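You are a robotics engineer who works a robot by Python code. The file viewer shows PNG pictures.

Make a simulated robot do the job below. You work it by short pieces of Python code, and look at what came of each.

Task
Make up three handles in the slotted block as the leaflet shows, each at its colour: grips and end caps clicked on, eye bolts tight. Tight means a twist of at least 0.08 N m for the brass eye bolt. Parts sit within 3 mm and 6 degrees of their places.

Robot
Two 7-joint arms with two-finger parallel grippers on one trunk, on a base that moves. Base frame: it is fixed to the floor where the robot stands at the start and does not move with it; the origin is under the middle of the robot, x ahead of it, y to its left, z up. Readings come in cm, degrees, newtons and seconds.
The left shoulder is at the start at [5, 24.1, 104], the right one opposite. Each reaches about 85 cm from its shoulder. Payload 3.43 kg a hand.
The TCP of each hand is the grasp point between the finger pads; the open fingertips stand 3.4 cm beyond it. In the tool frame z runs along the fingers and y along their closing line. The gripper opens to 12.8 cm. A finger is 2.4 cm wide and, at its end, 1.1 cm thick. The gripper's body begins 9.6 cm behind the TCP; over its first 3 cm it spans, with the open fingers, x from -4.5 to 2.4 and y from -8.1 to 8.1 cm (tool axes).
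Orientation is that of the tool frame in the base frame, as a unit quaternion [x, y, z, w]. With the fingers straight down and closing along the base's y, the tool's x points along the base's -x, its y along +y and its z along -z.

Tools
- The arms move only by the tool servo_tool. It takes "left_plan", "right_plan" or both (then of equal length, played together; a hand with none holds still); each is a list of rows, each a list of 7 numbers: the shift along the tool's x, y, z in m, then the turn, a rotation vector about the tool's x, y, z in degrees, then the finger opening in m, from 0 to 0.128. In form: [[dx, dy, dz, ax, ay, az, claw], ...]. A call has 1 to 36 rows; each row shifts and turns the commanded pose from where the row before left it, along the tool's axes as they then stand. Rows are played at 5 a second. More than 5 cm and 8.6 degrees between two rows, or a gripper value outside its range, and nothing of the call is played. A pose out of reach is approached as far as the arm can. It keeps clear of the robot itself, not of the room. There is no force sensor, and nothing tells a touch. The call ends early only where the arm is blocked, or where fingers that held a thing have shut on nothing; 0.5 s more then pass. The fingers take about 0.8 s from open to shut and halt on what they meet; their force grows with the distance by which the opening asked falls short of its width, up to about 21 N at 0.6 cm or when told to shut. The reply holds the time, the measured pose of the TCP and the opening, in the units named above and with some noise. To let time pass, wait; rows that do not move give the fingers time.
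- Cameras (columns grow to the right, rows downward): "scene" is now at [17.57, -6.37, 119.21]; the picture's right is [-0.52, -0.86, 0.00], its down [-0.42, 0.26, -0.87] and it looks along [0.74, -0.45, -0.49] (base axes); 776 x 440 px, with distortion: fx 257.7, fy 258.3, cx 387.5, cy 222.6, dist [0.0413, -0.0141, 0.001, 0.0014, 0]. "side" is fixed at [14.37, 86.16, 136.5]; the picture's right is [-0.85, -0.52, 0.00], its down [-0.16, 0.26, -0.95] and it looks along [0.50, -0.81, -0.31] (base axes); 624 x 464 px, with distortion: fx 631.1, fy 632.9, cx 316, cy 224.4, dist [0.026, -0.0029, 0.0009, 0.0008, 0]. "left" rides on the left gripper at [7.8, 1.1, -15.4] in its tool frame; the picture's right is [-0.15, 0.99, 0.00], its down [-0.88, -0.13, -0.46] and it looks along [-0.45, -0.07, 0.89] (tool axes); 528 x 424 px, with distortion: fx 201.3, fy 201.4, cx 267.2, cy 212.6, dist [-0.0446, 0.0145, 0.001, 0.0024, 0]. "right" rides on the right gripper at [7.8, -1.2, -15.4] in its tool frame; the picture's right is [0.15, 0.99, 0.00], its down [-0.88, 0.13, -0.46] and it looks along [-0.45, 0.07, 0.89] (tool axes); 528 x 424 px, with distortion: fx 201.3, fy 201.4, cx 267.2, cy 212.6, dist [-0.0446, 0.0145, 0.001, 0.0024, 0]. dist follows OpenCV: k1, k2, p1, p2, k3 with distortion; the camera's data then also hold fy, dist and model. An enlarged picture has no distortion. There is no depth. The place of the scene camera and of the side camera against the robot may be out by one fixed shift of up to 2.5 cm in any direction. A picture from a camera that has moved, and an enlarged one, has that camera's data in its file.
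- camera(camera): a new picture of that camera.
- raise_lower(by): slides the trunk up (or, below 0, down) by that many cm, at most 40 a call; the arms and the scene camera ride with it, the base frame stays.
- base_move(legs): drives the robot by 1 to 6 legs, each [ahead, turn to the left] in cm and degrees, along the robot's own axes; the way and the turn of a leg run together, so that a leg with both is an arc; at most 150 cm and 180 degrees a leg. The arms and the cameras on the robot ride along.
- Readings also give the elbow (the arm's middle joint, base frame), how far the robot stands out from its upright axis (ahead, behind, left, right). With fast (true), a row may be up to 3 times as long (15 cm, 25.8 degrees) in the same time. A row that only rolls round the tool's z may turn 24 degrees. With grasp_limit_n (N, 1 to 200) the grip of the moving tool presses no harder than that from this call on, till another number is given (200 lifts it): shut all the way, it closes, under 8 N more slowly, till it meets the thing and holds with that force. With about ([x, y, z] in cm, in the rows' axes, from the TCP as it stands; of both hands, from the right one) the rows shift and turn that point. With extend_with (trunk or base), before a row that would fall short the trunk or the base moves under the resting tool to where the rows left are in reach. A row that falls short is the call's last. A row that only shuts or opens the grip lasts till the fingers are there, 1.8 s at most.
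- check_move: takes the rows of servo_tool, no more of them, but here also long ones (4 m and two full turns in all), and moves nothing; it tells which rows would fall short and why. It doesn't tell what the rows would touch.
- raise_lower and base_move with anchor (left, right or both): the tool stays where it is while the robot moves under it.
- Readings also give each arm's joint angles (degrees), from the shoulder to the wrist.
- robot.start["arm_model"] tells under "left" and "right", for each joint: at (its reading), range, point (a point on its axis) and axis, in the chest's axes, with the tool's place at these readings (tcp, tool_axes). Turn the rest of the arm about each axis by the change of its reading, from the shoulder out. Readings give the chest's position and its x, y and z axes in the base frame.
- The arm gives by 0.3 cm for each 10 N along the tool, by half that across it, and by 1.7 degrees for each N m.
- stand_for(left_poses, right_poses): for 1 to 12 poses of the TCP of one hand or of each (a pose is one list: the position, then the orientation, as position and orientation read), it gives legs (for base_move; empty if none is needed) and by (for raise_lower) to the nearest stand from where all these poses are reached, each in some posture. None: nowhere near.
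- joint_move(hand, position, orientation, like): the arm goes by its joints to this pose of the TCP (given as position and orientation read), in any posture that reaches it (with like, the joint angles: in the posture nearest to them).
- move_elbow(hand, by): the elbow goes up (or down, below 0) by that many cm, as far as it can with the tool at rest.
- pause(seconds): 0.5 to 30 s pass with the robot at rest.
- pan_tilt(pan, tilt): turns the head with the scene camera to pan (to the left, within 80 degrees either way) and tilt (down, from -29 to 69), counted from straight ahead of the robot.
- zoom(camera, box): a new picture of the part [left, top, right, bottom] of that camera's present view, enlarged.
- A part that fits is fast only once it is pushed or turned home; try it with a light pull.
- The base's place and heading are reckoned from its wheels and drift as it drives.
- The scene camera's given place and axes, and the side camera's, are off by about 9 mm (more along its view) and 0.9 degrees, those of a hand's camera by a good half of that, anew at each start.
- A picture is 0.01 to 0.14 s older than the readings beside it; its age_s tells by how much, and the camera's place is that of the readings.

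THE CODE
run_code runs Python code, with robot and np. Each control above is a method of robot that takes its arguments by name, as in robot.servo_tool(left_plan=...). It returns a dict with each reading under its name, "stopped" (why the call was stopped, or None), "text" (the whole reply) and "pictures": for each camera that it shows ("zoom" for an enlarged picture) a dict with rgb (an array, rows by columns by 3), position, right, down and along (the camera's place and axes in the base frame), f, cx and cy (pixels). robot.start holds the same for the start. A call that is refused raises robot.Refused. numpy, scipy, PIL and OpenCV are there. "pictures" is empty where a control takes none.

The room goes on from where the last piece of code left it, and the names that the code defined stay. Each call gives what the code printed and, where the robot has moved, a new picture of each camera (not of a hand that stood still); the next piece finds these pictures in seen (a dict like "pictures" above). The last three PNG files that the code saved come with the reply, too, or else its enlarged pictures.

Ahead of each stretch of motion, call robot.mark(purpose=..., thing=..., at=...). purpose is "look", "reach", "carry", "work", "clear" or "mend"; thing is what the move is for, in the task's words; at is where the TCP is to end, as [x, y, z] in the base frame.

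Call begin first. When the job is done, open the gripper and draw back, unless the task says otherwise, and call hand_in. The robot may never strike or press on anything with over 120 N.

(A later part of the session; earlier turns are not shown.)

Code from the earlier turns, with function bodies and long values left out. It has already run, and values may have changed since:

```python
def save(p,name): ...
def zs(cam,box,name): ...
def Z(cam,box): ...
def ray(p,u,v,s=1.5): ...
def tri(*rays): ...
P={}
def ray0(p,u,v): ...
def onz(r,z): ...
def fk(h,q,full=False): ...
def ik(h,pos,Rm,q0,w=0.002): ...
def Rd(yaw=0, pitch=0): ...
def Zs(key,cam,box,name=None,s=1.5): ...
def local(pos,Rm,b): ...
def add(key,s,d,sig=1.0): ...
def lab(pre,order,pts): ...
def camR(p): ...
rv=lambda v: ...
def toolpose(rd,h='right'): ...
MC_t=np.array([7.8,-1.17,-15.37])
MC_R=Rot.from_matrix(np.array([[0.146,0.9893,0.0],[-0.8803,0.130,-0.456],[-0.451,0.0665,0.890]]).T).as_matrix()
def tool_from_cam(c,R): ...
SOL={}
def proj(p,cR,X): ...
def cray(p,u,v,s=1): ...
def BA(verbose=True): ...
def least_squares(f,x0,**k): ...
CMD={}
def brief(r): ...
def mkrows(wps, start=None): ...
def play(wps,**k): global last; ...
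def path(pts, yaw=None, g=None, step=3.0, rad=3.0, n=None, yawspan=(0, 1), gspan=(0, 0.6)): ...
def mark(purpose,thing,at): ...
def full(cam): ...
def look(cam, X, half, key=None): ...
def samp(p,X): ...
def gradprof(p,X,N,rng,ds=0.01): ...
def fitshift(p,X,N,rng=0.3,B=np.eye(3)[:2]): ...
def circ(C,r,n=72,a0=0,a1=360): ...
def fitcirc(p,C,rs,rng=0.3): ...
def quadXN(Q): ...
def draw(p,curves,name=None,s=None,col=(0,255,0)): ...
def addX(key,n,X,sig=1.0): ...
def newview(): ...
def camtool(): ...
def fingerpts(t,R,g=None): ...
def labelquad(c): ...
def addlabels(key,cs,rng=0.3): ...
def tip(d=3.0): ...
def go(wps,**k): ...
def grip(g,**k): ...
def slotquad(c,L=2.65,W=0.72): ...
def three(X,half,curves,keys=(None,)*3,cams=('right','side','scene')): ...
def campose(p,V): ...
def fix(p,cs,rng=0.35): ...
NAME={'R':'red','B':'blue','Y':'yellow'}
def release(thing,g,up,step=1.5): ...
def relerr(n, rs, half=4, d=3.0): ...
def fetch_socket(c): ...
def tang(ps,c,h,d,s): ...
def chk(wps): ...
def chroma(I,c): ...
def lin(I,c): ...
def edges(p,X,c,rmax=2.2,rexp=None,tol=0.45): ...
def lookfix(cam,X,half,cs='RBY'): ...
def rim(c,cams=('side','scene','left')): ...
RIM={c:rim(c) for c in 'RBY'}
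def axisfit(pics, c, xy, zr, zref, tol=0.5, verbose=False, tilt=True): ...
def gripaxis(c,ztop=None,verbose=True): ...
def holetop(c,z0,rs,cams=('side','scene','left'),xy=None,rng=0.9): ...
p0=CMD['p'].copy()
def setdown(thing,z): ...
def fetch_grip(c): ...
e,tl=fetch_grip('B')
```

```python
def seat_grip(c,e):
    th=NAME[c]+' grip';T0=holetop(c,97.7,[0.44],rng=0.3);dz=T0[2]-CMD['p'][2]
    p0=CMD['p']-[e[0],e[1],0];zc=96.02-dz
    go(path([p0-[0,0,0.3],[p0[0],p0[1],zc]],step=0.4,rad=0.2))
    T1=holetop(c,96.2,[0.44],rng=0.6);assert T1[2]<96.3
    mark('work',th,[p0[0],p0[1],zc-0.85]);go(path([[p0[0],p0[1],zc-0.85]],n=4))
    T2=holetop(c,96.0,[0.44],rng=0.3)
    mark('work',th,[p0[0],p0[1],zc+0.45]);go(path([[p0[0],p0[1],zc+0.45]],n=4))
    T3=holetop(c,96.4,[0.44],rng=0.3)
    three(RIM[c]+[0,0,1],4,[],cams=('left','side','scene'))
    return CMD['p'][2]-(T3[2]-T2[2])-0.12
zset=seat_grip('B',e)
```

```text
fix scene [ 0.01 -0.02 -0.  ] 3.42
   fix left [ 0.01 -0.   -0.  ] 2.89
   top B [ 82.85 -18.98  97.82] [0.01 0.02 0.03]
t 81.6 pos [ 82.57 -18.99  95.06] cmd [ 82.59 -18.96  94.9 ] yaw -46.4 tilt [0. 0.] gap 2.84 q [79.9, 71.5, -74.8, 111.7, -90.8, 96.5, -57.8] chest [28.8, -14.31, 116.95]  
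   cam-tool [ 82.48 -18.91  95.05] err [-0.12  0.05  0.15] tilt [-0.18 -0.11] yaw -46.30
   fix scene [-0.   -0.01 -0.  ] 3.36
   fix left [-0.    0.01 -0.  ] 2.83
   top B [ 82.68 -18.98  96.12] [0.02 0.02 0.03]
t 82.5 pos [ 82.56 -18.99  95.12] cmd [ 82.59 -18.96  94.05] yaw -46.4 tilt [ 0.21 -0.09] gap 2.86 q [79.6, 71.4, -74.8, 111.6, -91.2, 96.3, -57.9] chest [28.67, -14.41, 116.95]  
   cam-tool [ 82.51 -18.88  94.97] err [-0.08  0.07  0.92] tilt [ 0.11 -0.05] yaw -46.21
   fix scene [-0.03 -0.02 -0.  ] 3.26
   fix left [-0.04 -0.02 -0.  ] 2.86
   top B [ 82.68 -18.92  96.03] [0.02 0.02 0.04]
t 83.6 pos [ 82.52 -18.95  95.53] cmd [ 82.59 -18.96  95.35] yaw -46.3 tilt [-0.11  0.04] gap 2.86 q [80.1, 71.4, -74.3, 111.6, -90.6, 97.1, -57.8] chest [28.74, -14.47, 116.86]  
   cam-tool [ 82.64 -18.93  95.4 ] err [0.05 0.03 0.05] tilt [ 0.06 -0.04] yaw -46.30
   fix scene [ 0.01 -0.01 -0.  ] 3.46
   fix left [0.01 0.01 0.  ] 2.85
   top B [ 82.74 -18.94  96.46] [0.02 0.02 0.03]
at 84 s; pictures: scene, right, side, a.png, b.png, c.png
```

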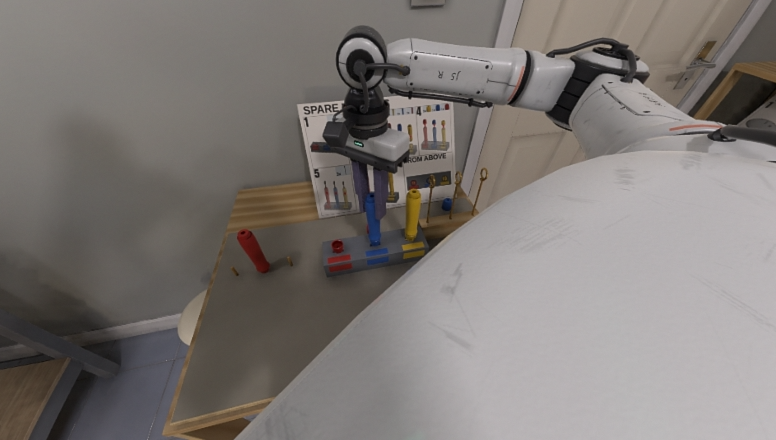

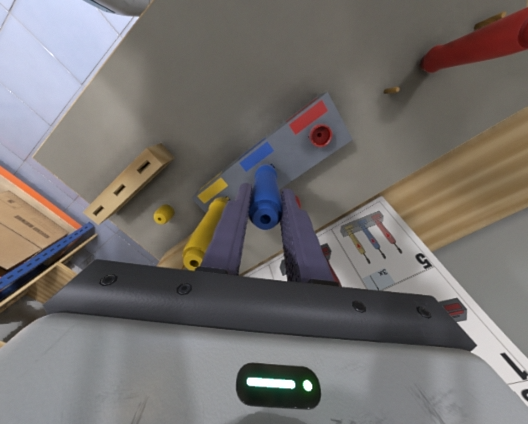

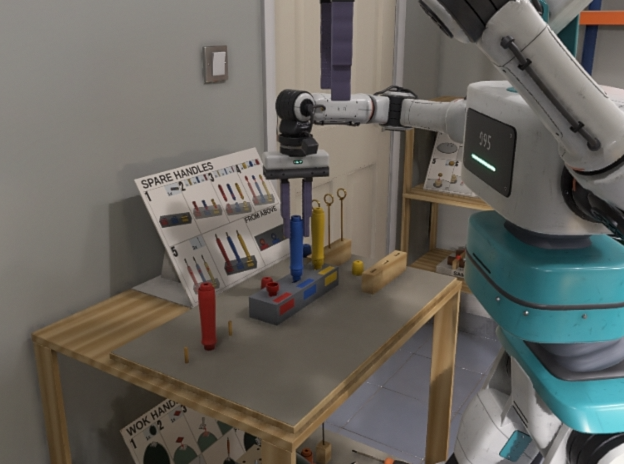

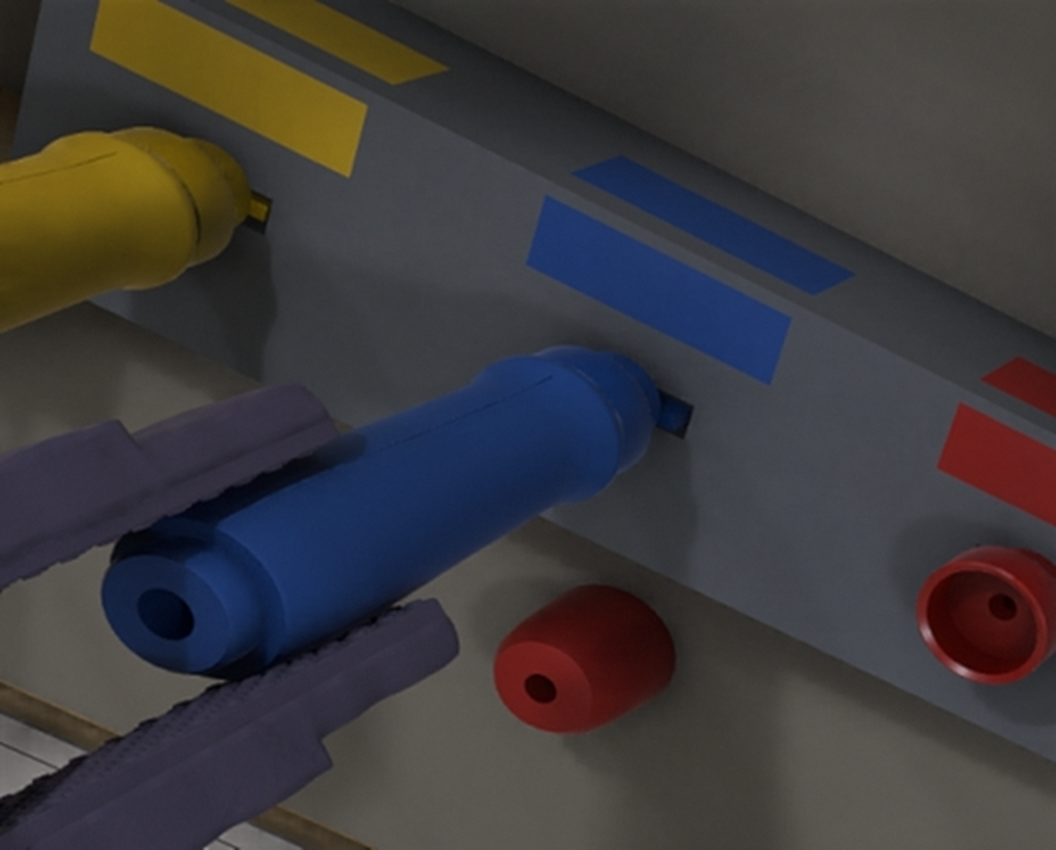

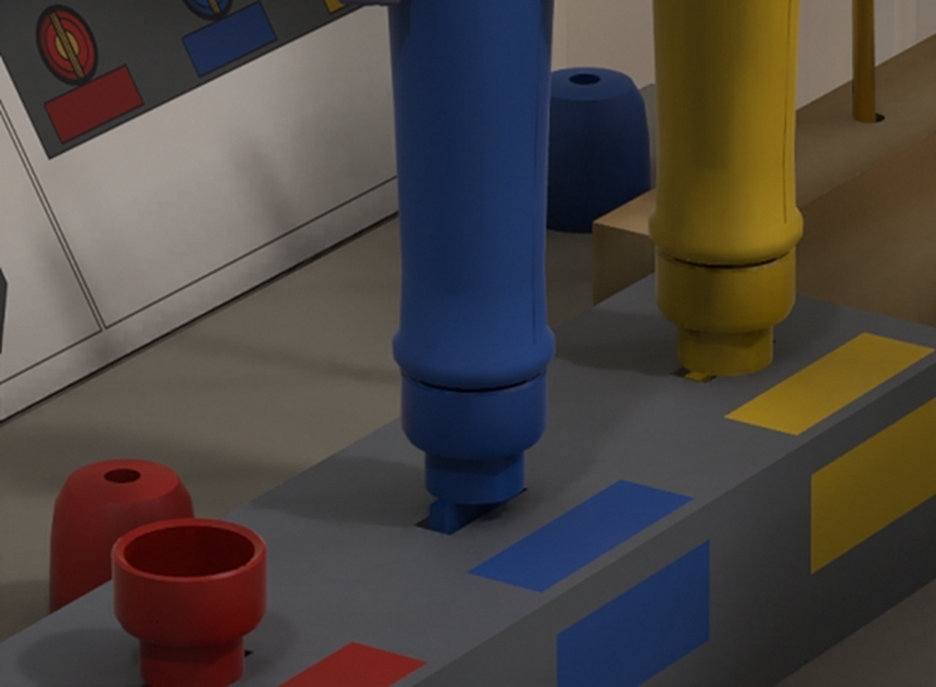

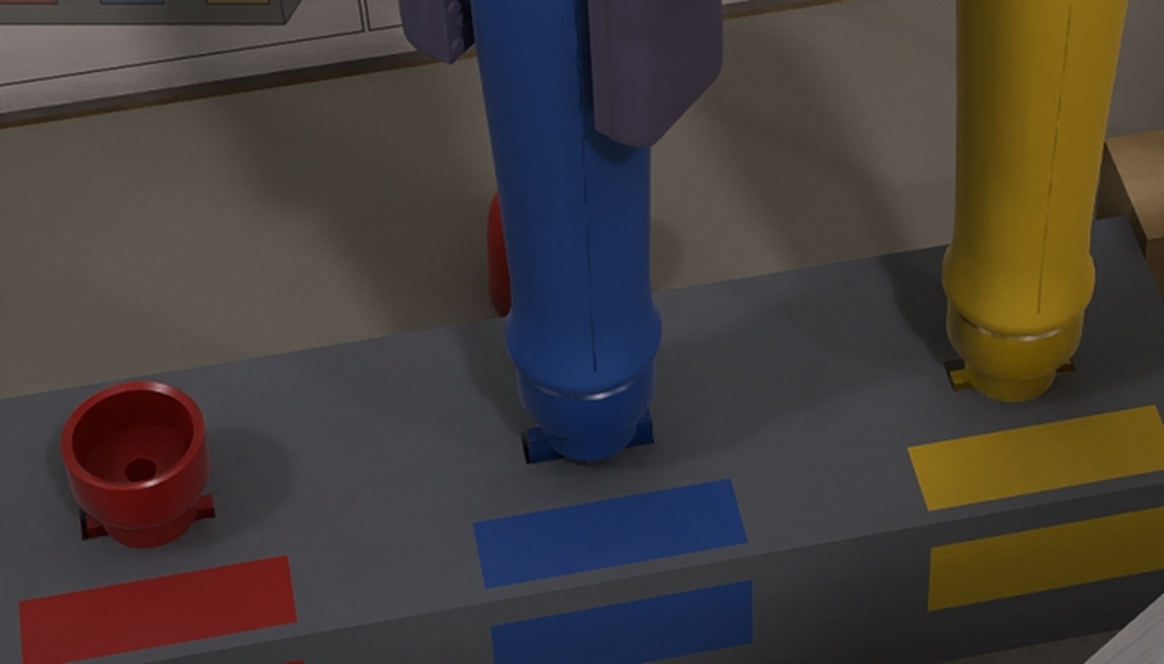

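```python
setdown('blue grip',zset)
release('blue grip',5.0,5.2,step=2)
e,tl=fetch_grip('R')
```

```text
t 84.4 pos [ 82.76 -19.    95.02] cmd [ 82.59 -18.96  94.8 ] yaw -46.3 tilt [0. 0.] gap 2.86 q [79.5, 71.5, -74.5, 111.7, -91.0, 96.4, -58.0] chest [28.73, -14.46, 116.87]  
   cam-tool [ 82.51 -18.95  94.89] err [-0.08  0.01  0.09] tilt [0.01 0.03] yaw -46.23
t 86.5 pos [ 82.54 -19.07 100.04] cmd [ 82.59 -18.96 100.  ] yaw -46.4 tilt [0. 0.] gap 5.05 q [85.5, 70.5, -72.3, 110.6, -86.6, 103.1, -57.4] chest [28.83, -14.44, 117.11]  
   cam-tool [ 82.57 -18.95 100.06] err [-0.02  0.01  0.06] tilt [-0.07  0.03] yaw -46.20
t 89.3 pos [84.99  6.98 94.66] cmd [85.09  6.94 94.7 ] yaw -46.3 tilt [-0.11  0.04] gap 5.05 q [85.3, 22.4, -78.7, 64.7, -98.0, 96.8, -56.2] chest [28.84, -14.43, 117.12]  
   cam-tool [85.03  7.02 94.52] err [-0.06  0.08 -0.18] tilt [-0.09 -0.07] yaw -46.18
    gripR seen shift [-0.1  0.1  0. ] q 2.82 err [-0.01 -0.04  1.19]
t 90.6 pos [84.99  6.87 89.3 ] cmd [85.1   6.99 89.33] yaw -46.3 tilt [-0.11  0.04] gap 5.05 q [80.6, 22.2, -80.5, 64.0, -100.4, 91.5, -56.7] chest [28.84, -14.44, 117.11]  
   cam-tool [84.89  7.   89.32] err [-0.21  0.01 -0.01] tilt [-0.08 -0.06] yaw -46.25
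    gripR seen shift [-0.23  0.09  0.  ] q 2.58 err [-0.01 -0.06 -2.01]
t 91.6 pos [84.99  6.88 89.33] cmd [85.1   6.99 89.33] yaw -46.3 tilt [0. 0.] gap 2.87 q [80.6, 22.2, -80.5, 64.0, -100.4, 91.5, -56.7] chest [28.83, -14.44, 117.12]  
   cam-tool [84.88  7.   89.35] err [-0.21  0.01  0.02] tilt [-0.06 -0.03] yaw -46.24
t 94.9 pos [ 82.91 -10.44  96.57] cmd [ 82.98 -10.47  96.7 ] yaw -46.3 tilt [0. 0.] gap 2.87 q [82.2, 55.5, -74.2, 102.3, -92.3, 100.2, -51.6] chest [28.83, -14.43, 117.12]  
   cam-tool [ 82.98 -10.35  96.59] err [-0.    0.13 -0.11] tilt [-0.03 -0.04] yaw -46.19
   fix scene [ 0.01 -0.01 -0.  ] 3.77
   fix left [-0.    0.02 -0.  ] 2.95
     side -0.12/1.38x -0.03/1.41 -0.03/1.37 -0.03/1.33 -0.02/1.31 -0.01/1.28 -0.01/1.29
     scene 0.05/1.43 -0.05/1.47 -0.01/1.38 -0.00/1.35 -0.00/1.32 0.00/1.28 0.00/1.28
     left 0.21/1.25x 0.19/1.23x 0.15/1.22x -0.01/1.35 0.00/1.32 0.01/1.29 0.01/1.29
   axis [ 83.01 -10.46] tilt [-0.34  0.04] n 17 rms 0.017 cond 32
   bottom err [ 0.01 -0.  ]
at 95 s; pictures: scene, right, side, a.png, b.png, c.png
```

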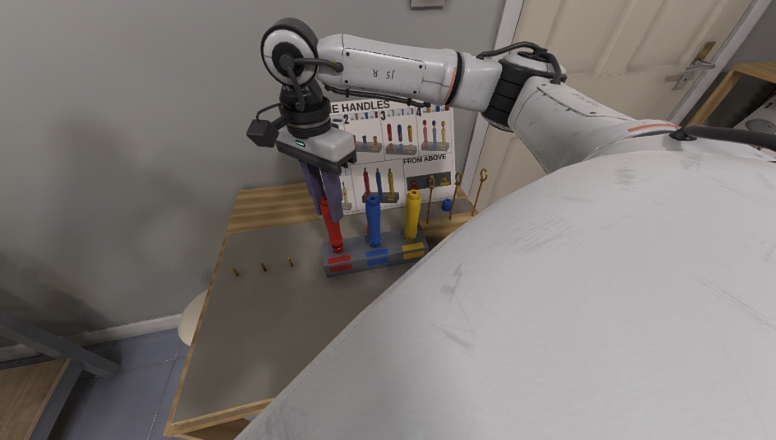

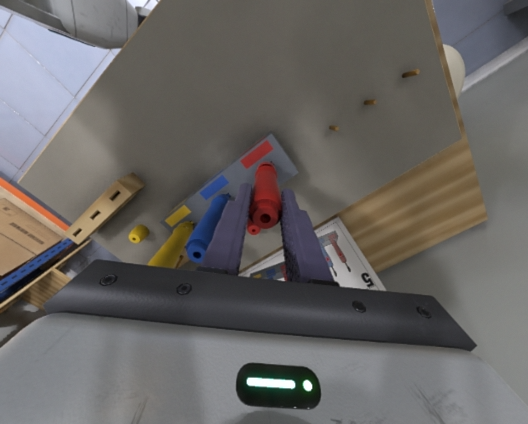

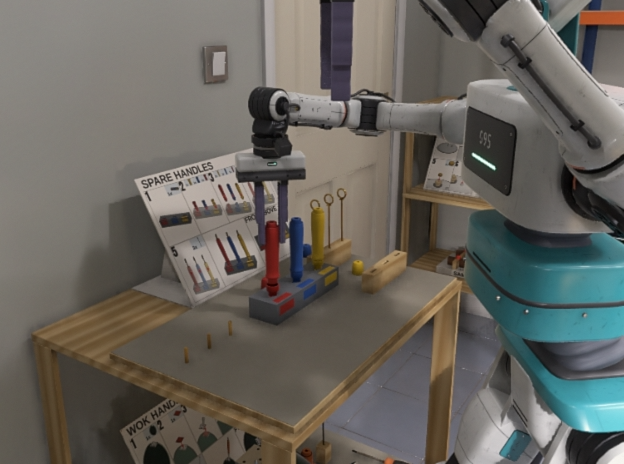

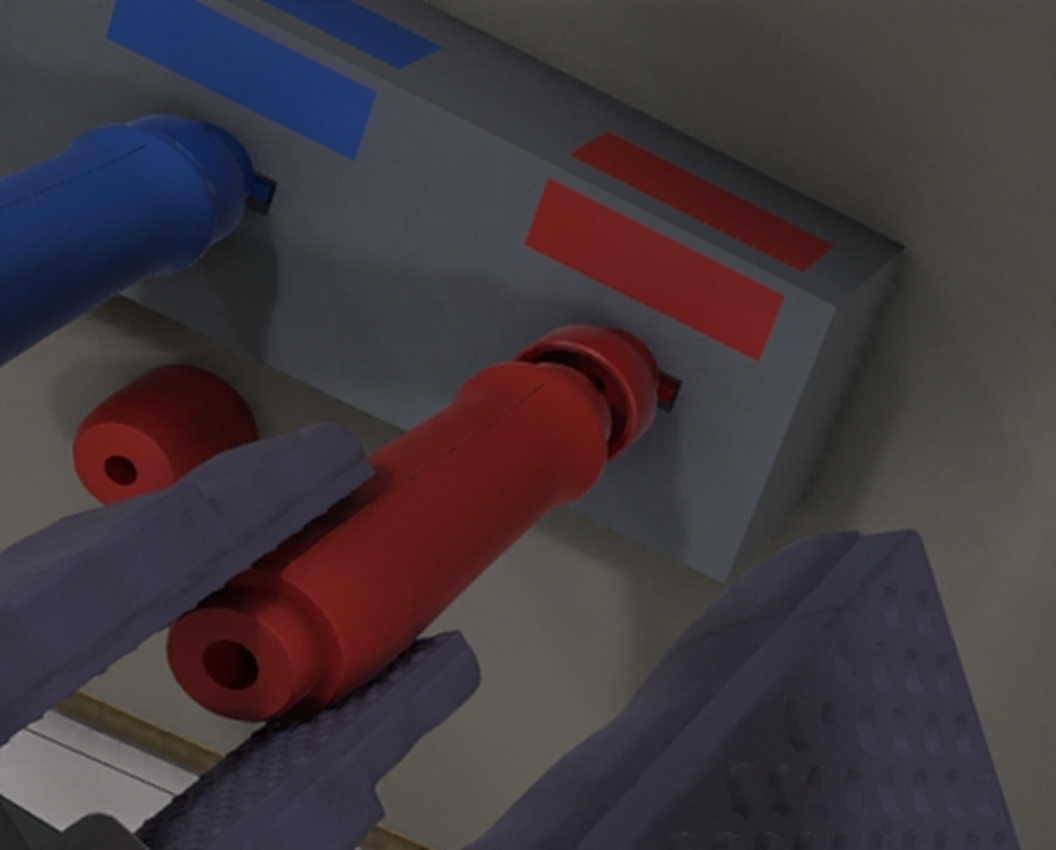

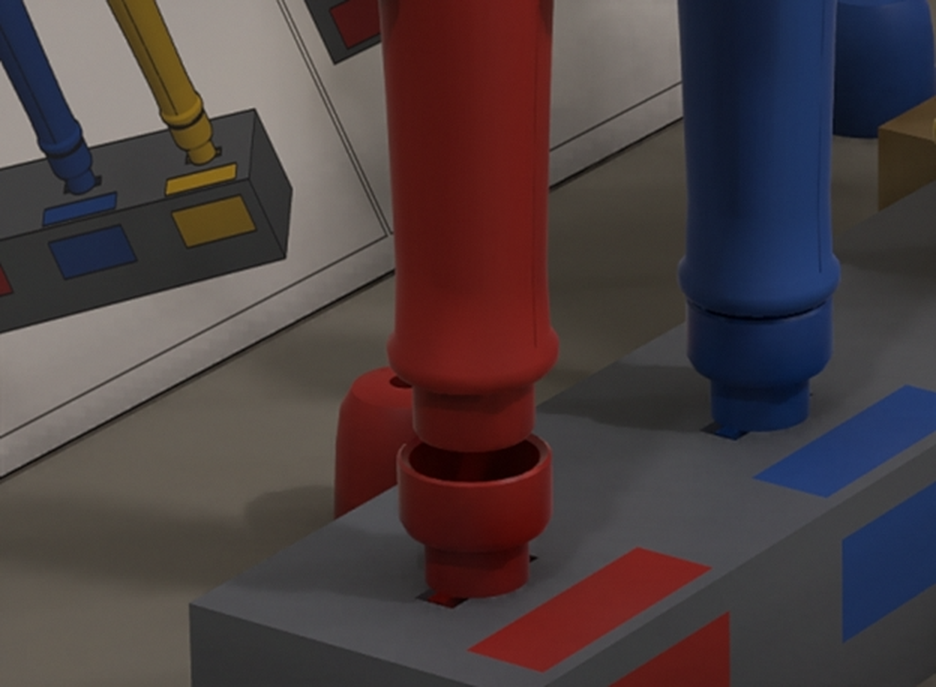

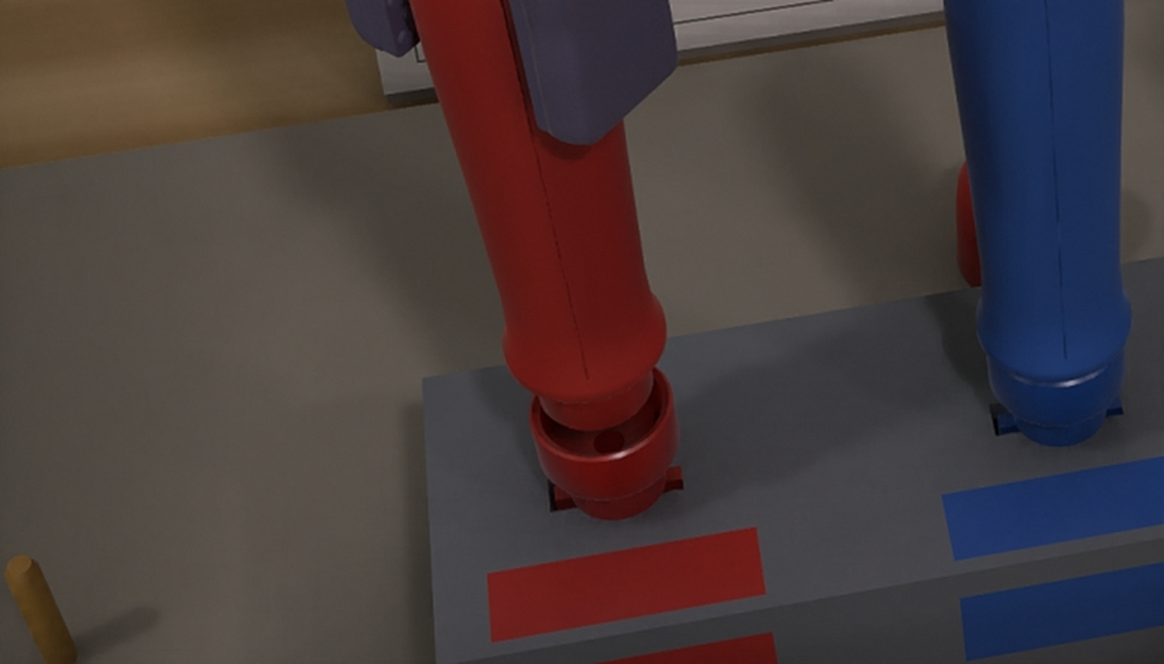

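```python
zset=seat_grip('R',e)
t,R=camtool()
box=[t+R@[x,y,z] for x in(-4.5,2.4) for y in(-8.1,8.1) for z in np.linspace(-12.6,-9.6,4)]+[t+R@[7.8,-1.2,-15.4]]
draw(look('scene',t+[0,0,14],14,'sH1'),box,'c.png');draw(look('left',t+[0,0,10],14,'lH1'),box,'a.png');look('side',t+[0,0,14],14,'dH1')
```

```text
fix scene [ 0.01 -0.01 -0.  ] 3.77
   fix left [-0.    0.02 -0.  ] 2.95
   top R [ 82.98 -10.47  97.56] [0.02 0.02 0.03]
t 96.5 pos [ 82.94 -10.49  95.26] cmd [ 82.97 -10.47  95.16] yaw -46.3 tilt [-0.11  0.04] gap 2.87 q [80.7, 55.7, -74.8, 102.3, -93.4, 98.5, -52.0] chest [28.83, -14.43, 117.12]  
   cam-tool [ 82.97 -10.48  95.27] err [ 0.   -0.01  0.11] tilt [-0.06 -0.03] yaw -46.12
   fix scene [ 0.01 -0.01 -0.  ] 3.74
   fix left [-0.02  0.02 -0.  ] 2.98
   top R [ 83.08 -10.49  96.16] [0.01 0.01 0.02]
t 97.6 pos [ 82.83 -10.44  95.  ] cmd [ 82.97 -10.47  94.31] yaw -46.3 tilt [-0.11  0.04] gap 2.87 q [81.8, 55.8, -76.6, 102.1, -93.0, 97.5, -52.1] chest [28.64, -14.41, 117.14]  
   cam-tool [ 82.97 -10.45  95.21] err [0.   0.02 0.9 ] tilt [-0.02  0.07] yaw -46.11
   fix scene [-0.03 -0.02 -0.  ] 3.71
   fix left [-0.05 -0.02 -0.  ] 2.93
   top R [ 83.03 -10.46  96.03] [0.02 0.01 0.03]
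t 98.6 pos [ 83.02 -10.59  95.65] cmd [ 82.97 -10.47  95.61] yaw -46.3 tilt [-0.11  0.04] gap 2.87 q [82.4, 55.8, -76.2, 102.3, -92.5, 98.2, -51.9] chest [28.78, -14.41, 117.07]  
   cam-tool [ 82.91 -10.44  95.63] err [-0.06  0.03  0.02] tilt [-0.16 -0.1 ] yaw -46.18
   fix scene [-0.   -0.01 -0.  ] 3.78
   fix left [-0.    0.02 -0.  ] 2.99
   top R [ 83.04 -10.48  96.56] [0.01 0.01 0.02]
at 99 s; pictures: scene, right, side, b.png, c.png, a.png
```

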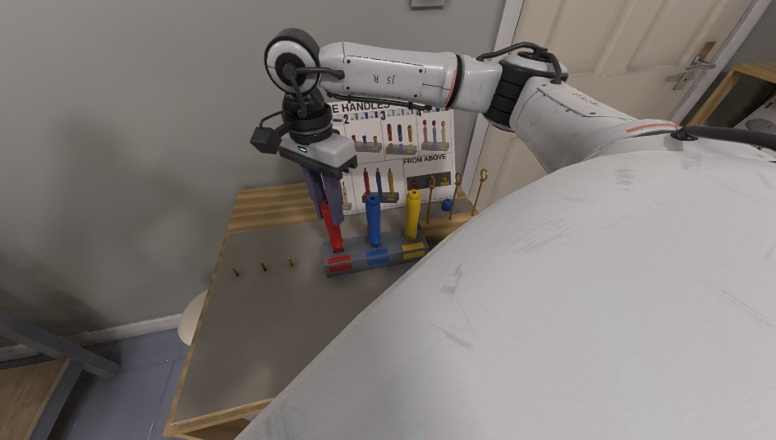

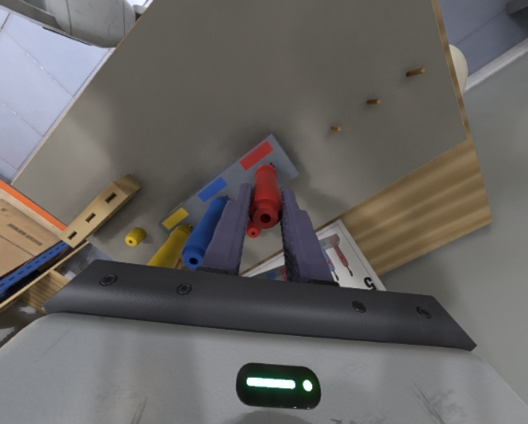

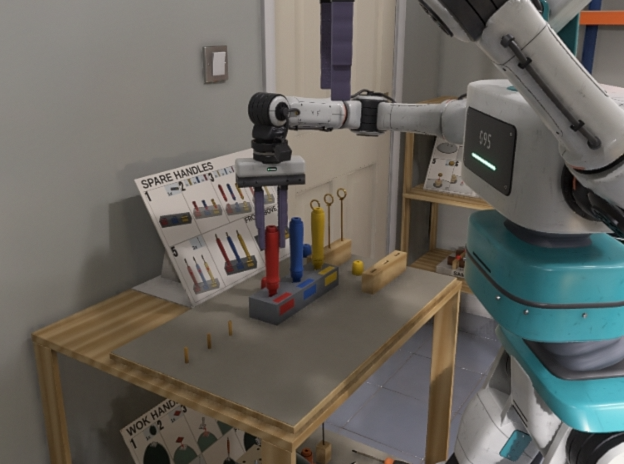

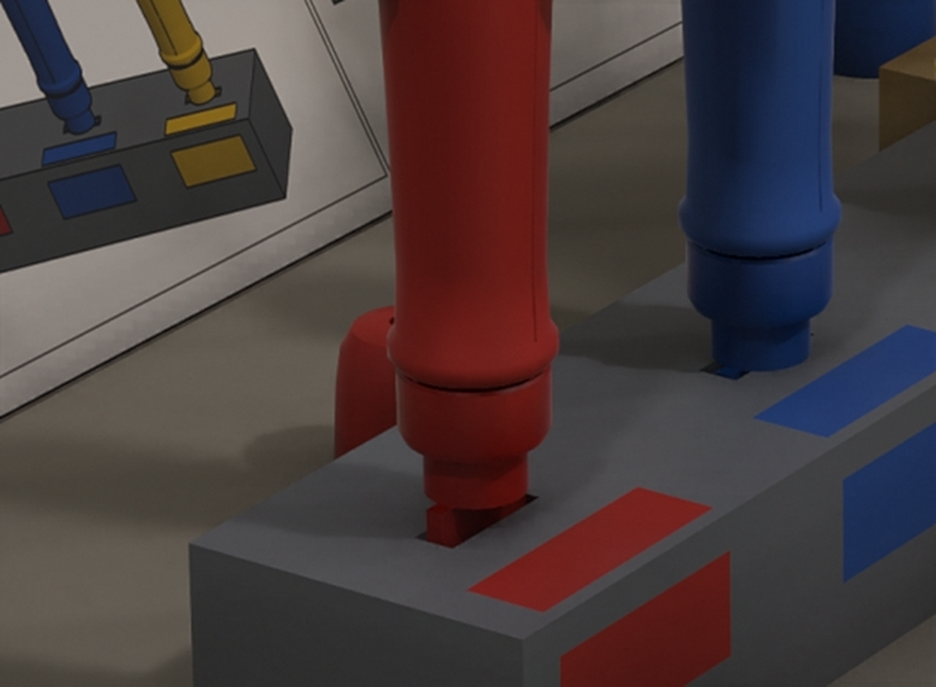

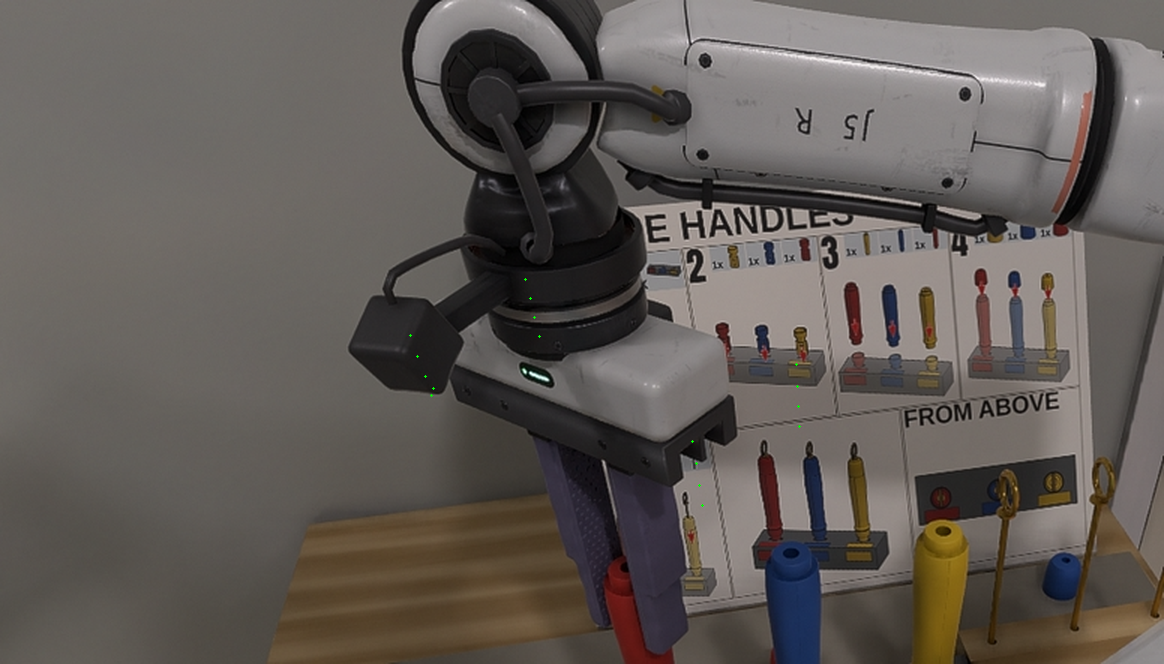

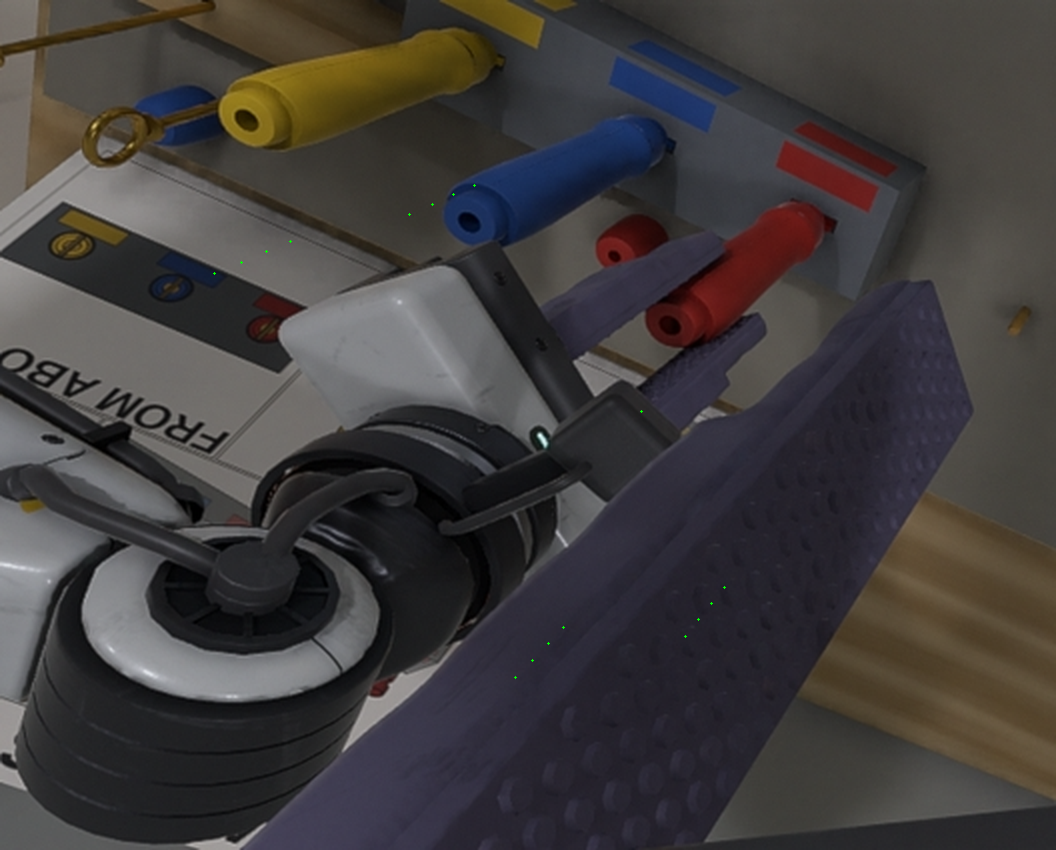

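```python
def sdbox(Q,lo,hi):
    d=np.maximum(np.array(lo)-Q,Q-np.array(hi));return np.linalg.norm(np.maximum(d,0),axis=1)+np.minimum(d.max(1),0)
def handsd(Q,g):
    Qc=(Q-MC_t)@MC_R
    return {'f1':sdbox(Q,[-1.2,g/2,-9.6],[1.2,g/2+1.8,3.4]),'f2':sdbox(Q,[-1.2,-g/2-1.8,-9.6],[1.2,-g/2,3.4]),
     'body':sdbox(Q,[-2.5,-7.1,-15],[2.5,7.1,-9.6]),'box':sdbox(Q,[-4.6,-3.5,-16],[0,3.5,-9.6]),'wrist':sdbox(Q,[-4,-4,-28],[4,4,-14.5]),
     'cam':sdbox(Qc,[-2.1,-2.1,-3.8],[2.1,2.1,0.4]),'brk':sdbox(Q,[0,-2,-19],[8,1,-16.3])}
def obstacles(capped='',bolts='123',eyes=''):
    O={}
    for c in 'RBY':
        top=98.3 if c in capped else 96.05
        O['g'+c]=np.vstack([circ([*RIM[c][:2],z],1.52 if z<top-0.8 else 1.1,16)[0] for z in np.linspace(82,top,30)])
        if c in eyes: O['e'+c]=np.vstack([circ([*RIM[c][:2],z],1.4,16)[0] for z in np.linspace(98,101.4,6)])
    for b in bolts:
        E=SOL['eye'+b];a=np.linspace(0,6.28,24)
        O['b'+b]=np.vstack([E+np.c_[1.4*np.cos(a),0*a+y,1.4*np.sin(a)] for y in(-.2,.2)]+[E-np.c_[0*a,0*a,a*2]])
    u,v=np.meshgrid(np.linspace(0,1,40),np.linspace(-49,-5,60));O['leaf']=np.c_[(99.5+15.5*u).ravel(),v.ravel(),(77.6+25.5*u).ravel()]
    u,v=np.meshgrid(np.linspace(79.2,86.5,10),np.linspace(-31,-7,40));O['blk']=np.c_[u.ravel(),v.ravel(),0*u.ravel()+82]
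    u,v=np.meshgrid(np.linspace(84.5,87.8,6),np.linspace(-47,-31,30));O['brack']=np.c_[u.ravel(),v.ravel(),0*u.ravel()+82.5]
    u,v=np.meshgrid(np.linspace(69.5,72.9,6),np.linspace(-47,-30,30));O['srack']=np.c_[u.ravel(),v.ravel(),0*u.ravel()+82]
    return O
def clear(p,yaw,g,O):
    best=(99,)
    for n,X in O.items():
        for k,d in handsd((X-p)@Rd(yaw),g).items():
            if d.min()<best[0]: best=(round(float(d.min()),1),n,k)
    return best
def pathclear(wps,O,g=None):
    out=[];p,y=CMD['p'],CMD['yaw']
    for p2,y2,g2 in wps:
        out.append(min(clear(p+(p2-p)*f,y+(y2-y)*f,g or max(g2,2.8),O) for f in(.5,1)));p,y=p2,y2
    print('clearance',[o[0] for o in out],min(out));return min(out)[0]
O=obstacles()
for c in 'RBY':
    print(c,[(y,)+min(clear(np.array([*SOL['cap'+c][:2],z]),y,4.6,O) for z in(81.4,86)) for y in range(30,-200,-10)])
draw(P['dH1'],box,'a.png')
p=look('side',SOL['capY']-[0,0,1.5],3)
for h in np.arange(0.1,3,0.3):
    a,b,L=edges(p,SOL['capY']-[0,0,h],'Y');print(round(h,1),round((b-a)/2,2),round((a+b)/2,2),end=' | ')
```

```text
R [(30, 0.5, 'gY', 'cam'), (20, 0.4, 'gY', 'cam'), (10, 0.2, 'gB', 'cam'), (0, -0.3, 'gB', 'cam'), (-10, -0.4, 'gB', 'cam'), (-20, -0.4, 'gB', 'cam'), (-30, -0.2, 'gB', 'cam'), (-40, 0.7, 'gB', 'cam'), (-50, 0.7, 'blk', 'f2'), (-60, 0.4, 'blk', 'f2'), (-70, -0.2, 'gB', 'body'), (-80, -0.6, 'gB', 'body'), (-90, -0.3, 'gB', 'body'), (-100, -0.3, 'gB', 'body'), (-110, -0.5, 'gB', 'body'), (-120, -0.2, 'gB', 'body'), (-130, 0.7, 'blk', 'f2'), (-140, 1.0, 'blk', 'f2'), (-150, 1.0, 'gB', 'box'), (-160, 1.4, 'gB', 'box'), (-170, 1.9, 'gB', 'box'), (-180, 2.2, 'gB', 'box'), (-190, 2.2, 'gB', 'box')]
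B [(30, 1.0, 'b3', 'cam'), (20, -0.2, 'b3', 'cam'), (10, -0.5, 'b3', 'cam'), (0, -0.6, 'b3', 'cam'), (-10, 0.2, 'b3', 'cam'), (-20, -0.5, 'b2', 'cam'), (-30, -0.5, 'b2', 'cam'), (-40, -0.5, 'b2', 'cam'), (-50, 0.3, 'b2', 'cam'), (-60, 0.4, 'leaf', 'f1'), (-70, 0.4, 'leaf', 'f1'), (-80, 0.4, 'leaf', 'f1'), (-90, 0.4, 'b3', 'body'), (-100, 0.4, 'leaf', 'f1'), (-110, 0.4, 'leaf', 'f1'), (-120, 0.5, 'leaf', 'f1'), (-130, 0.6, 'leaf', 'f1'), (-140, 0.9, 'leaf', 'f1'), (-150, 1.3, 'leaf', 'f1'), (-160, 1.8, 'leaf', 'f1'), (-170, 2.4, 'b2', 'box'), (-180, 2.8, 'b2', 'box'), (-190, 2.4, 'b3', 'box')]
Y [(30, 1.0, 'b3', 'body'), (20, 1.6, 'b2', 'box'), (10, 1.9, 'b2', 'box'), (0, 2.0, 'b2', 'box'), (-10, 1.8, 'b2', 'box'), (-20, 1.5, 'b2', 'box'), (-30, 0.9, 'b2', 'box'), (-40, 0.9, 'b2', 'box'), (-50, 1.3, 'b2', 'wrist'), (-60, 0.5, 'b2', 'body'), (-70, -0.6, 'b2', 'body'), (-80, -0.6, 'b2', 'body'), (-90, -0.5, 'b2', 'body'), (-100, -0.7, 'b2', 'body'), (-110, -0.2, 'b2', 'body'), (-120, 0.8, 'b2', 'body'), (-130, 0.5, 'b1', 'cam'), (-140, -0.3, 'b1', 'cam'), (-150, -0.3, 'b1', 'cam'), (-160, -0.3, 'b1', 'cam'), (-170, 0.2, 'b2', 'cam'), (-180, -0.1, 'b2', 'cam'), (-190, -0.1, 'b2', 'cam')]
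0.1 1.05 -0.0 | 0.4 1.22 0.0 | 0.7 1.29 0.0 | 1.0 1.33 0.0 | 1.3 1.36 0.0 | 1.6 1.37 0.0 | 1.9 1.39 0.01 | 2.2 1.4 0.0 | 2.5 1.4 0.03 | 2.8 1.22 0.22 |
at 99 s; pictures: a.png
```

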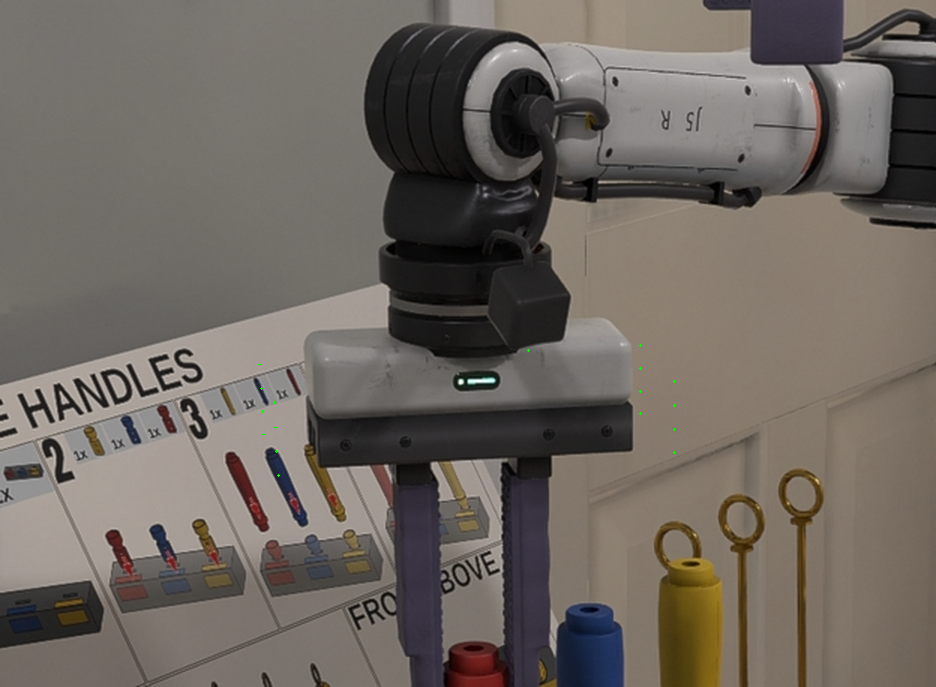

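```python
setdown('red grip',zset)
release('red grip',5.0,5.6,step=2)
TOP={c:holetop(c,96.03,[0.44],rng=0.15,cams=('side','scene')) for c in 'RBY'}
cp=SOL['capR'];p0=CMD['p'].copy();ZC=81.35
mark('reach','red end cap',[cp[0],cp[1],ZC])
xy=cp[:2]
wps=path([[p0[0]+1,p0[1],102],[xy[0],xy[1]+2,101],[*xy,95],[*xy,85.0]],rad=[1,4,3],yaw=-193,yawspan=(0,0.82),g=4.5)
assert pathclear(wps,O)>1.0
go(chk(wps))
e,q=relerr('capR',[0.32])
t,R=camtool();ps=three(cp,5,[circ(cp,0.32,12)[0]]+fingerpts(t,R))
draw(look('side',t+[0,0,10],12),[],'c.png')
```

```text
t 99.2 pos [ 82.84 -10.47  95.05] cmd [ 82.97 -10.47  94.96] yaw -46.3 tilt [-0.06  0.15] gap 2.87 q [81.8, 55.9, -76.4, 102.4, -93.0, 97.6, -51.8] chest [28.77, -14.42, 117.08]  
   cam-tool [ 82.97 -10.45  95.12] err [-0.    0.02  0.17] tilt [0.01 0.11] yaw -46.21
t 101.2 pos [ 82.95 -10.46 100.59] cmd [ 82.97 -10.47 100.56] yaw -46.3 tilt [-0.06  0.15] gap 5.04 q [87.1, 54.7, -73.3, 101.0, -88.8, 104.3, -51.5] chest [28.78, -14.42, 117.08]  
   cam-tool [ 82.97 -10.44 100.65] err [-0.    0.03  0.09] tilt [-0.07  0.07] yaw -46.18
   fix scene [ 0.01 -0.02 -0.  ] 3.74
   top R [ 82.99 -10.46  96.04] [0. 0.]
   fix scene [ 0.01 -0.01 -0.  ] 3.4
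   top B [ 82.71 -18.93  96.03] [0.01 0.01]
   fix scene [-0.01 -0.01 -0.  ] 4.05
   top Y [ 82.54 -27.37  96.02] [0. 0.]
clearance [1.9, 2.1, 2.3, 2.3, 2.3, 2.3, 2.5, 3.1, 3.3, 3.4, 3.5, 3.9, 4.3, 4.7, 5.1, 5.5, 4.7, 3.6, 2.8, 2.3, 2.1, 2.1] (1.9, 'gR', 'f2')
t 105.9 pos [ 90.94 -19.66  85.  ] cmd [ 91.05 -19.63  85.  ] yaw 167.0 tilt [-0.1   0.13] gap 4.41 q [71.1, 64.9, -79.7, 89.3, -97.7, 83.1, 73.3] chest [28.78, -14.41, 117.07]  
   cam-tool [ 90.98 -19.55  85.1 ] err [-0.07  0.09  0.1 ] tilt [-0.03  0.05] yaw 166.96
    capR seen shift [-0.07  0.05  0.  ] q 4.26 err [0.   0.04 1.55]
at 106 s; pictures: scene, right, side, a.png, b.png, c.png
```

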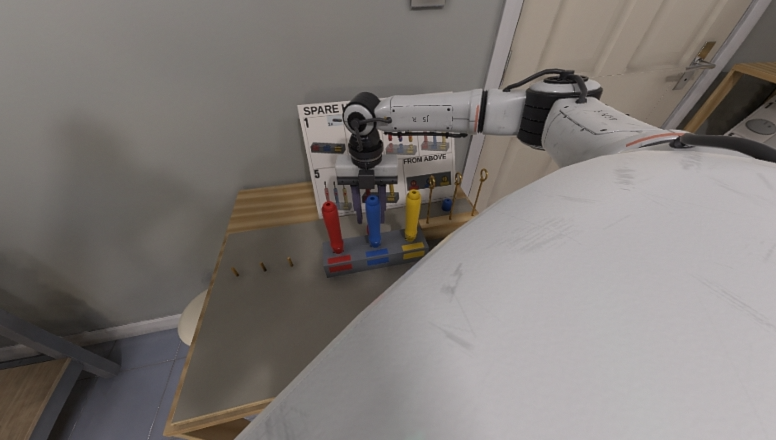

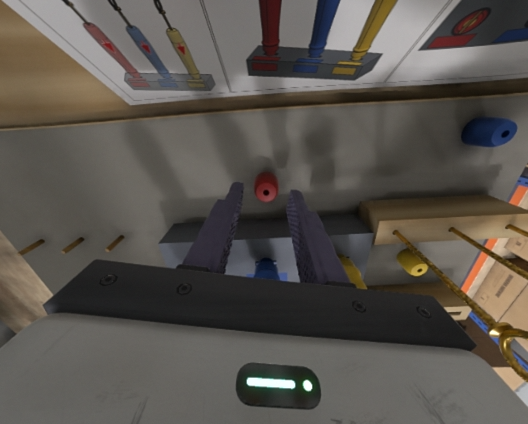

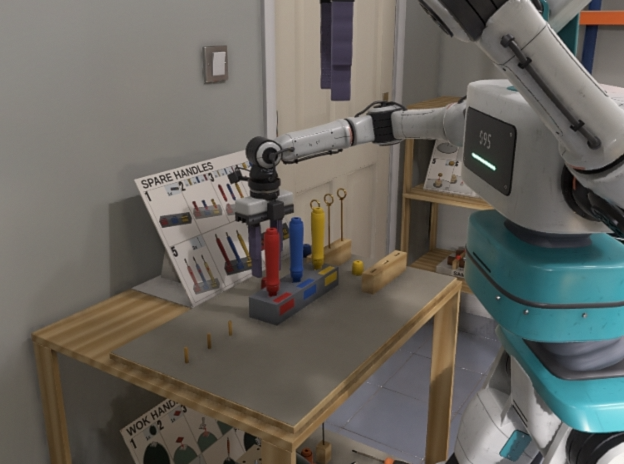

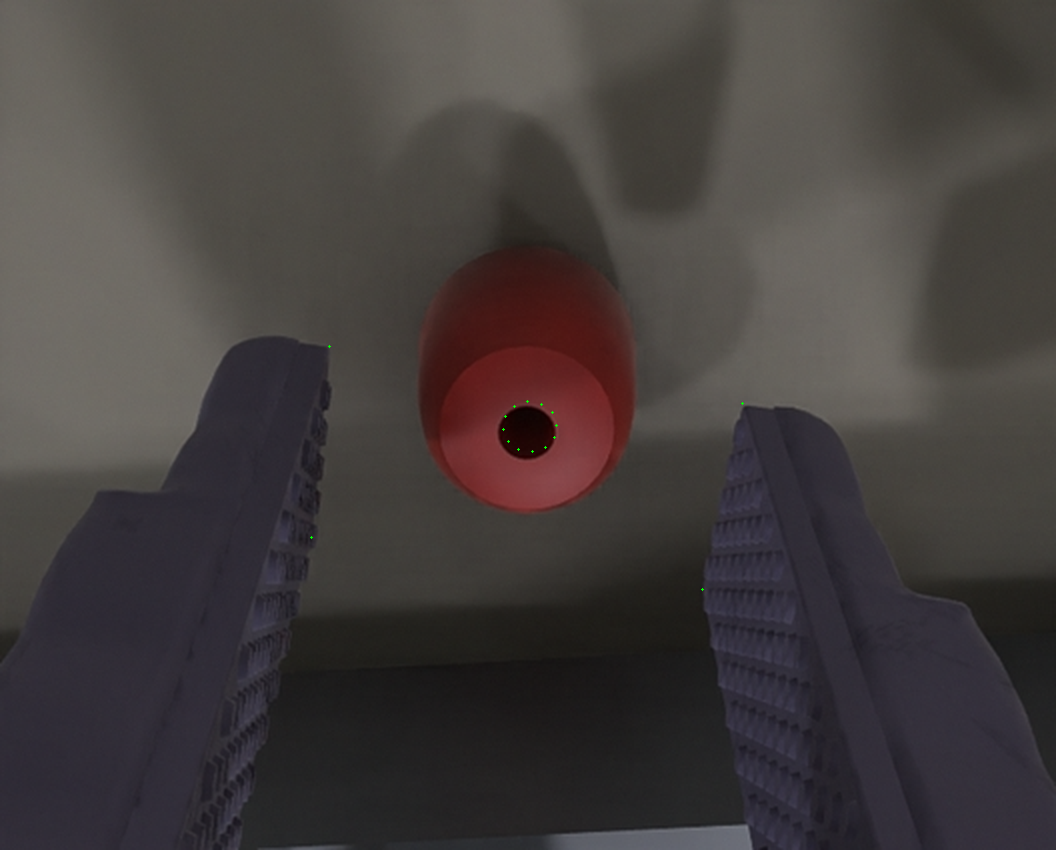

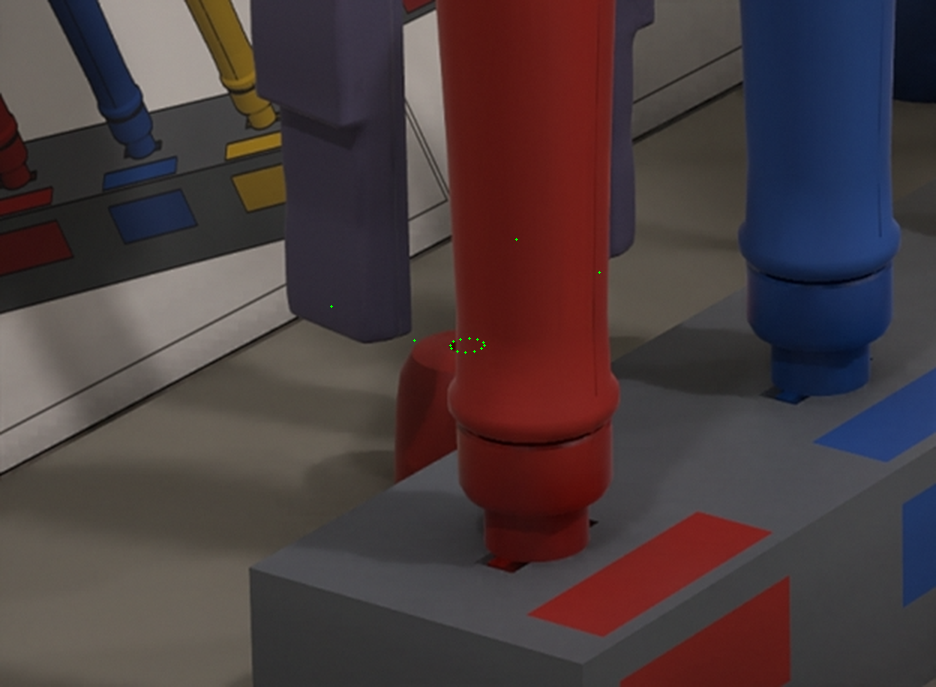

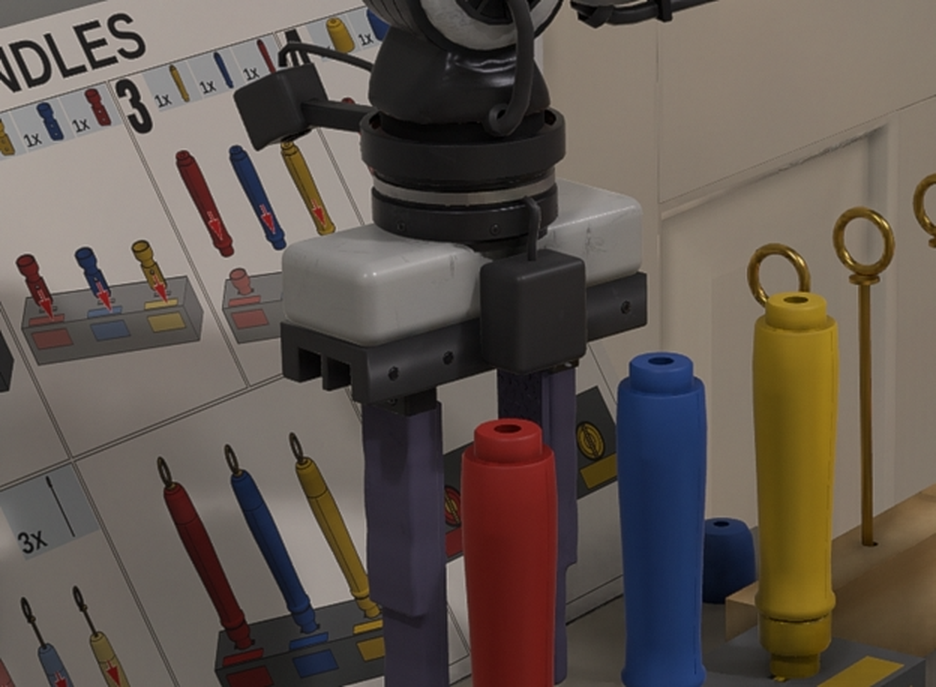

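```python
ZC=81.2
def take_cap(c,e):
    go(path([[CMD['p'][0]-e[0],CMD['p'][1]-e[1],ZC]],step=1.5))
    e,q=relerr('cap'+c,[0.33],d=1);assert np.abs(e[:2]).max()<0.25
    r=grip(0);assert 2.5<r['right_finger_gap']<3.0
take_cap('R',e)
T=TOP['R'];p0=CMD['p'].copy();mark('carry','red end cap',[T[0],T[1],98.8]);xy=T[:2]+[0,-0.03]
wps=path([p0+[0,0,21],[*xy,102.6],[*xy,100.25]],rad=[5,2],step=2.8,yaw=-205,yawspan=(0.5,0.95))
assert pathclear(wps,O)>0.5
go(chk(wps))
t,R=camtool();ps=three(T+[0,0,1.2],3.5,[],cams=('left','side','scene'))
```

```text
t 107.3 pos [ 91.04 -19.74  81.48] cmd [ 91.04 -19.67  81.2 ] yaw 167.0 tilt [-0.23  0.03] gap 4.41 q [67.3, 63.3, -80.8, 86.8, -99.4, 78.4, 72.8] chest [28.78, -14.41, 117.07]  
   cam-tool [ 90.91 -19.56  81.27] err [-0.14  0.11  0.07] tilt [-0.15 -0.04] yaw 166.91
    capR seen shift [-0.11  0.05  0.  ] q 4.31 err [-0.03  0.02 -0.28]
t 108.7 pos [ 91.04 -19.76  81.46] cmd [ 91.04 -19.67  81.2 ] yaw 167.0 tilt [-0.23  0.03] gap 2.82 q [67.3, 63.3, -80.8, 86.8, -99.4, 78.4, 72.8] chest [28.78, -14.42, 117.07]  
   cam-tool [ 90.91 -19.58  81.25] err [-0.14  0.09  0.05] tilt [-0.16 -0.07] yaw 166.91
clearance [2.1, 2.1, 2.1, 3.0, 5.1, 5.5, 5.5, 5.2, 4.3, 3.3, 3.2, 3.0, 1.7, 0.8] (0.8, 'gR', 'f2')
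t 111.9 pos [ 82.84 -10.38 100.4 ] cmd [ 82.99 -10.49 100.25] yaw 155.0 tilt [-0.2   0.16] gap 2.82 q [86.4, 54.7, -72.8, 101.1, -89.1, 104.3, 107.2] chest [28.78, -14.43, 117.04]  
   cam-tool [ 82.89 -10.43 100.17] err [-0.1   0.06 -0.08] tilt [-0.04  0.14] yaw 155.16
at 112 s; pictures: scene, right, side, a.png, b.png, c.png
```

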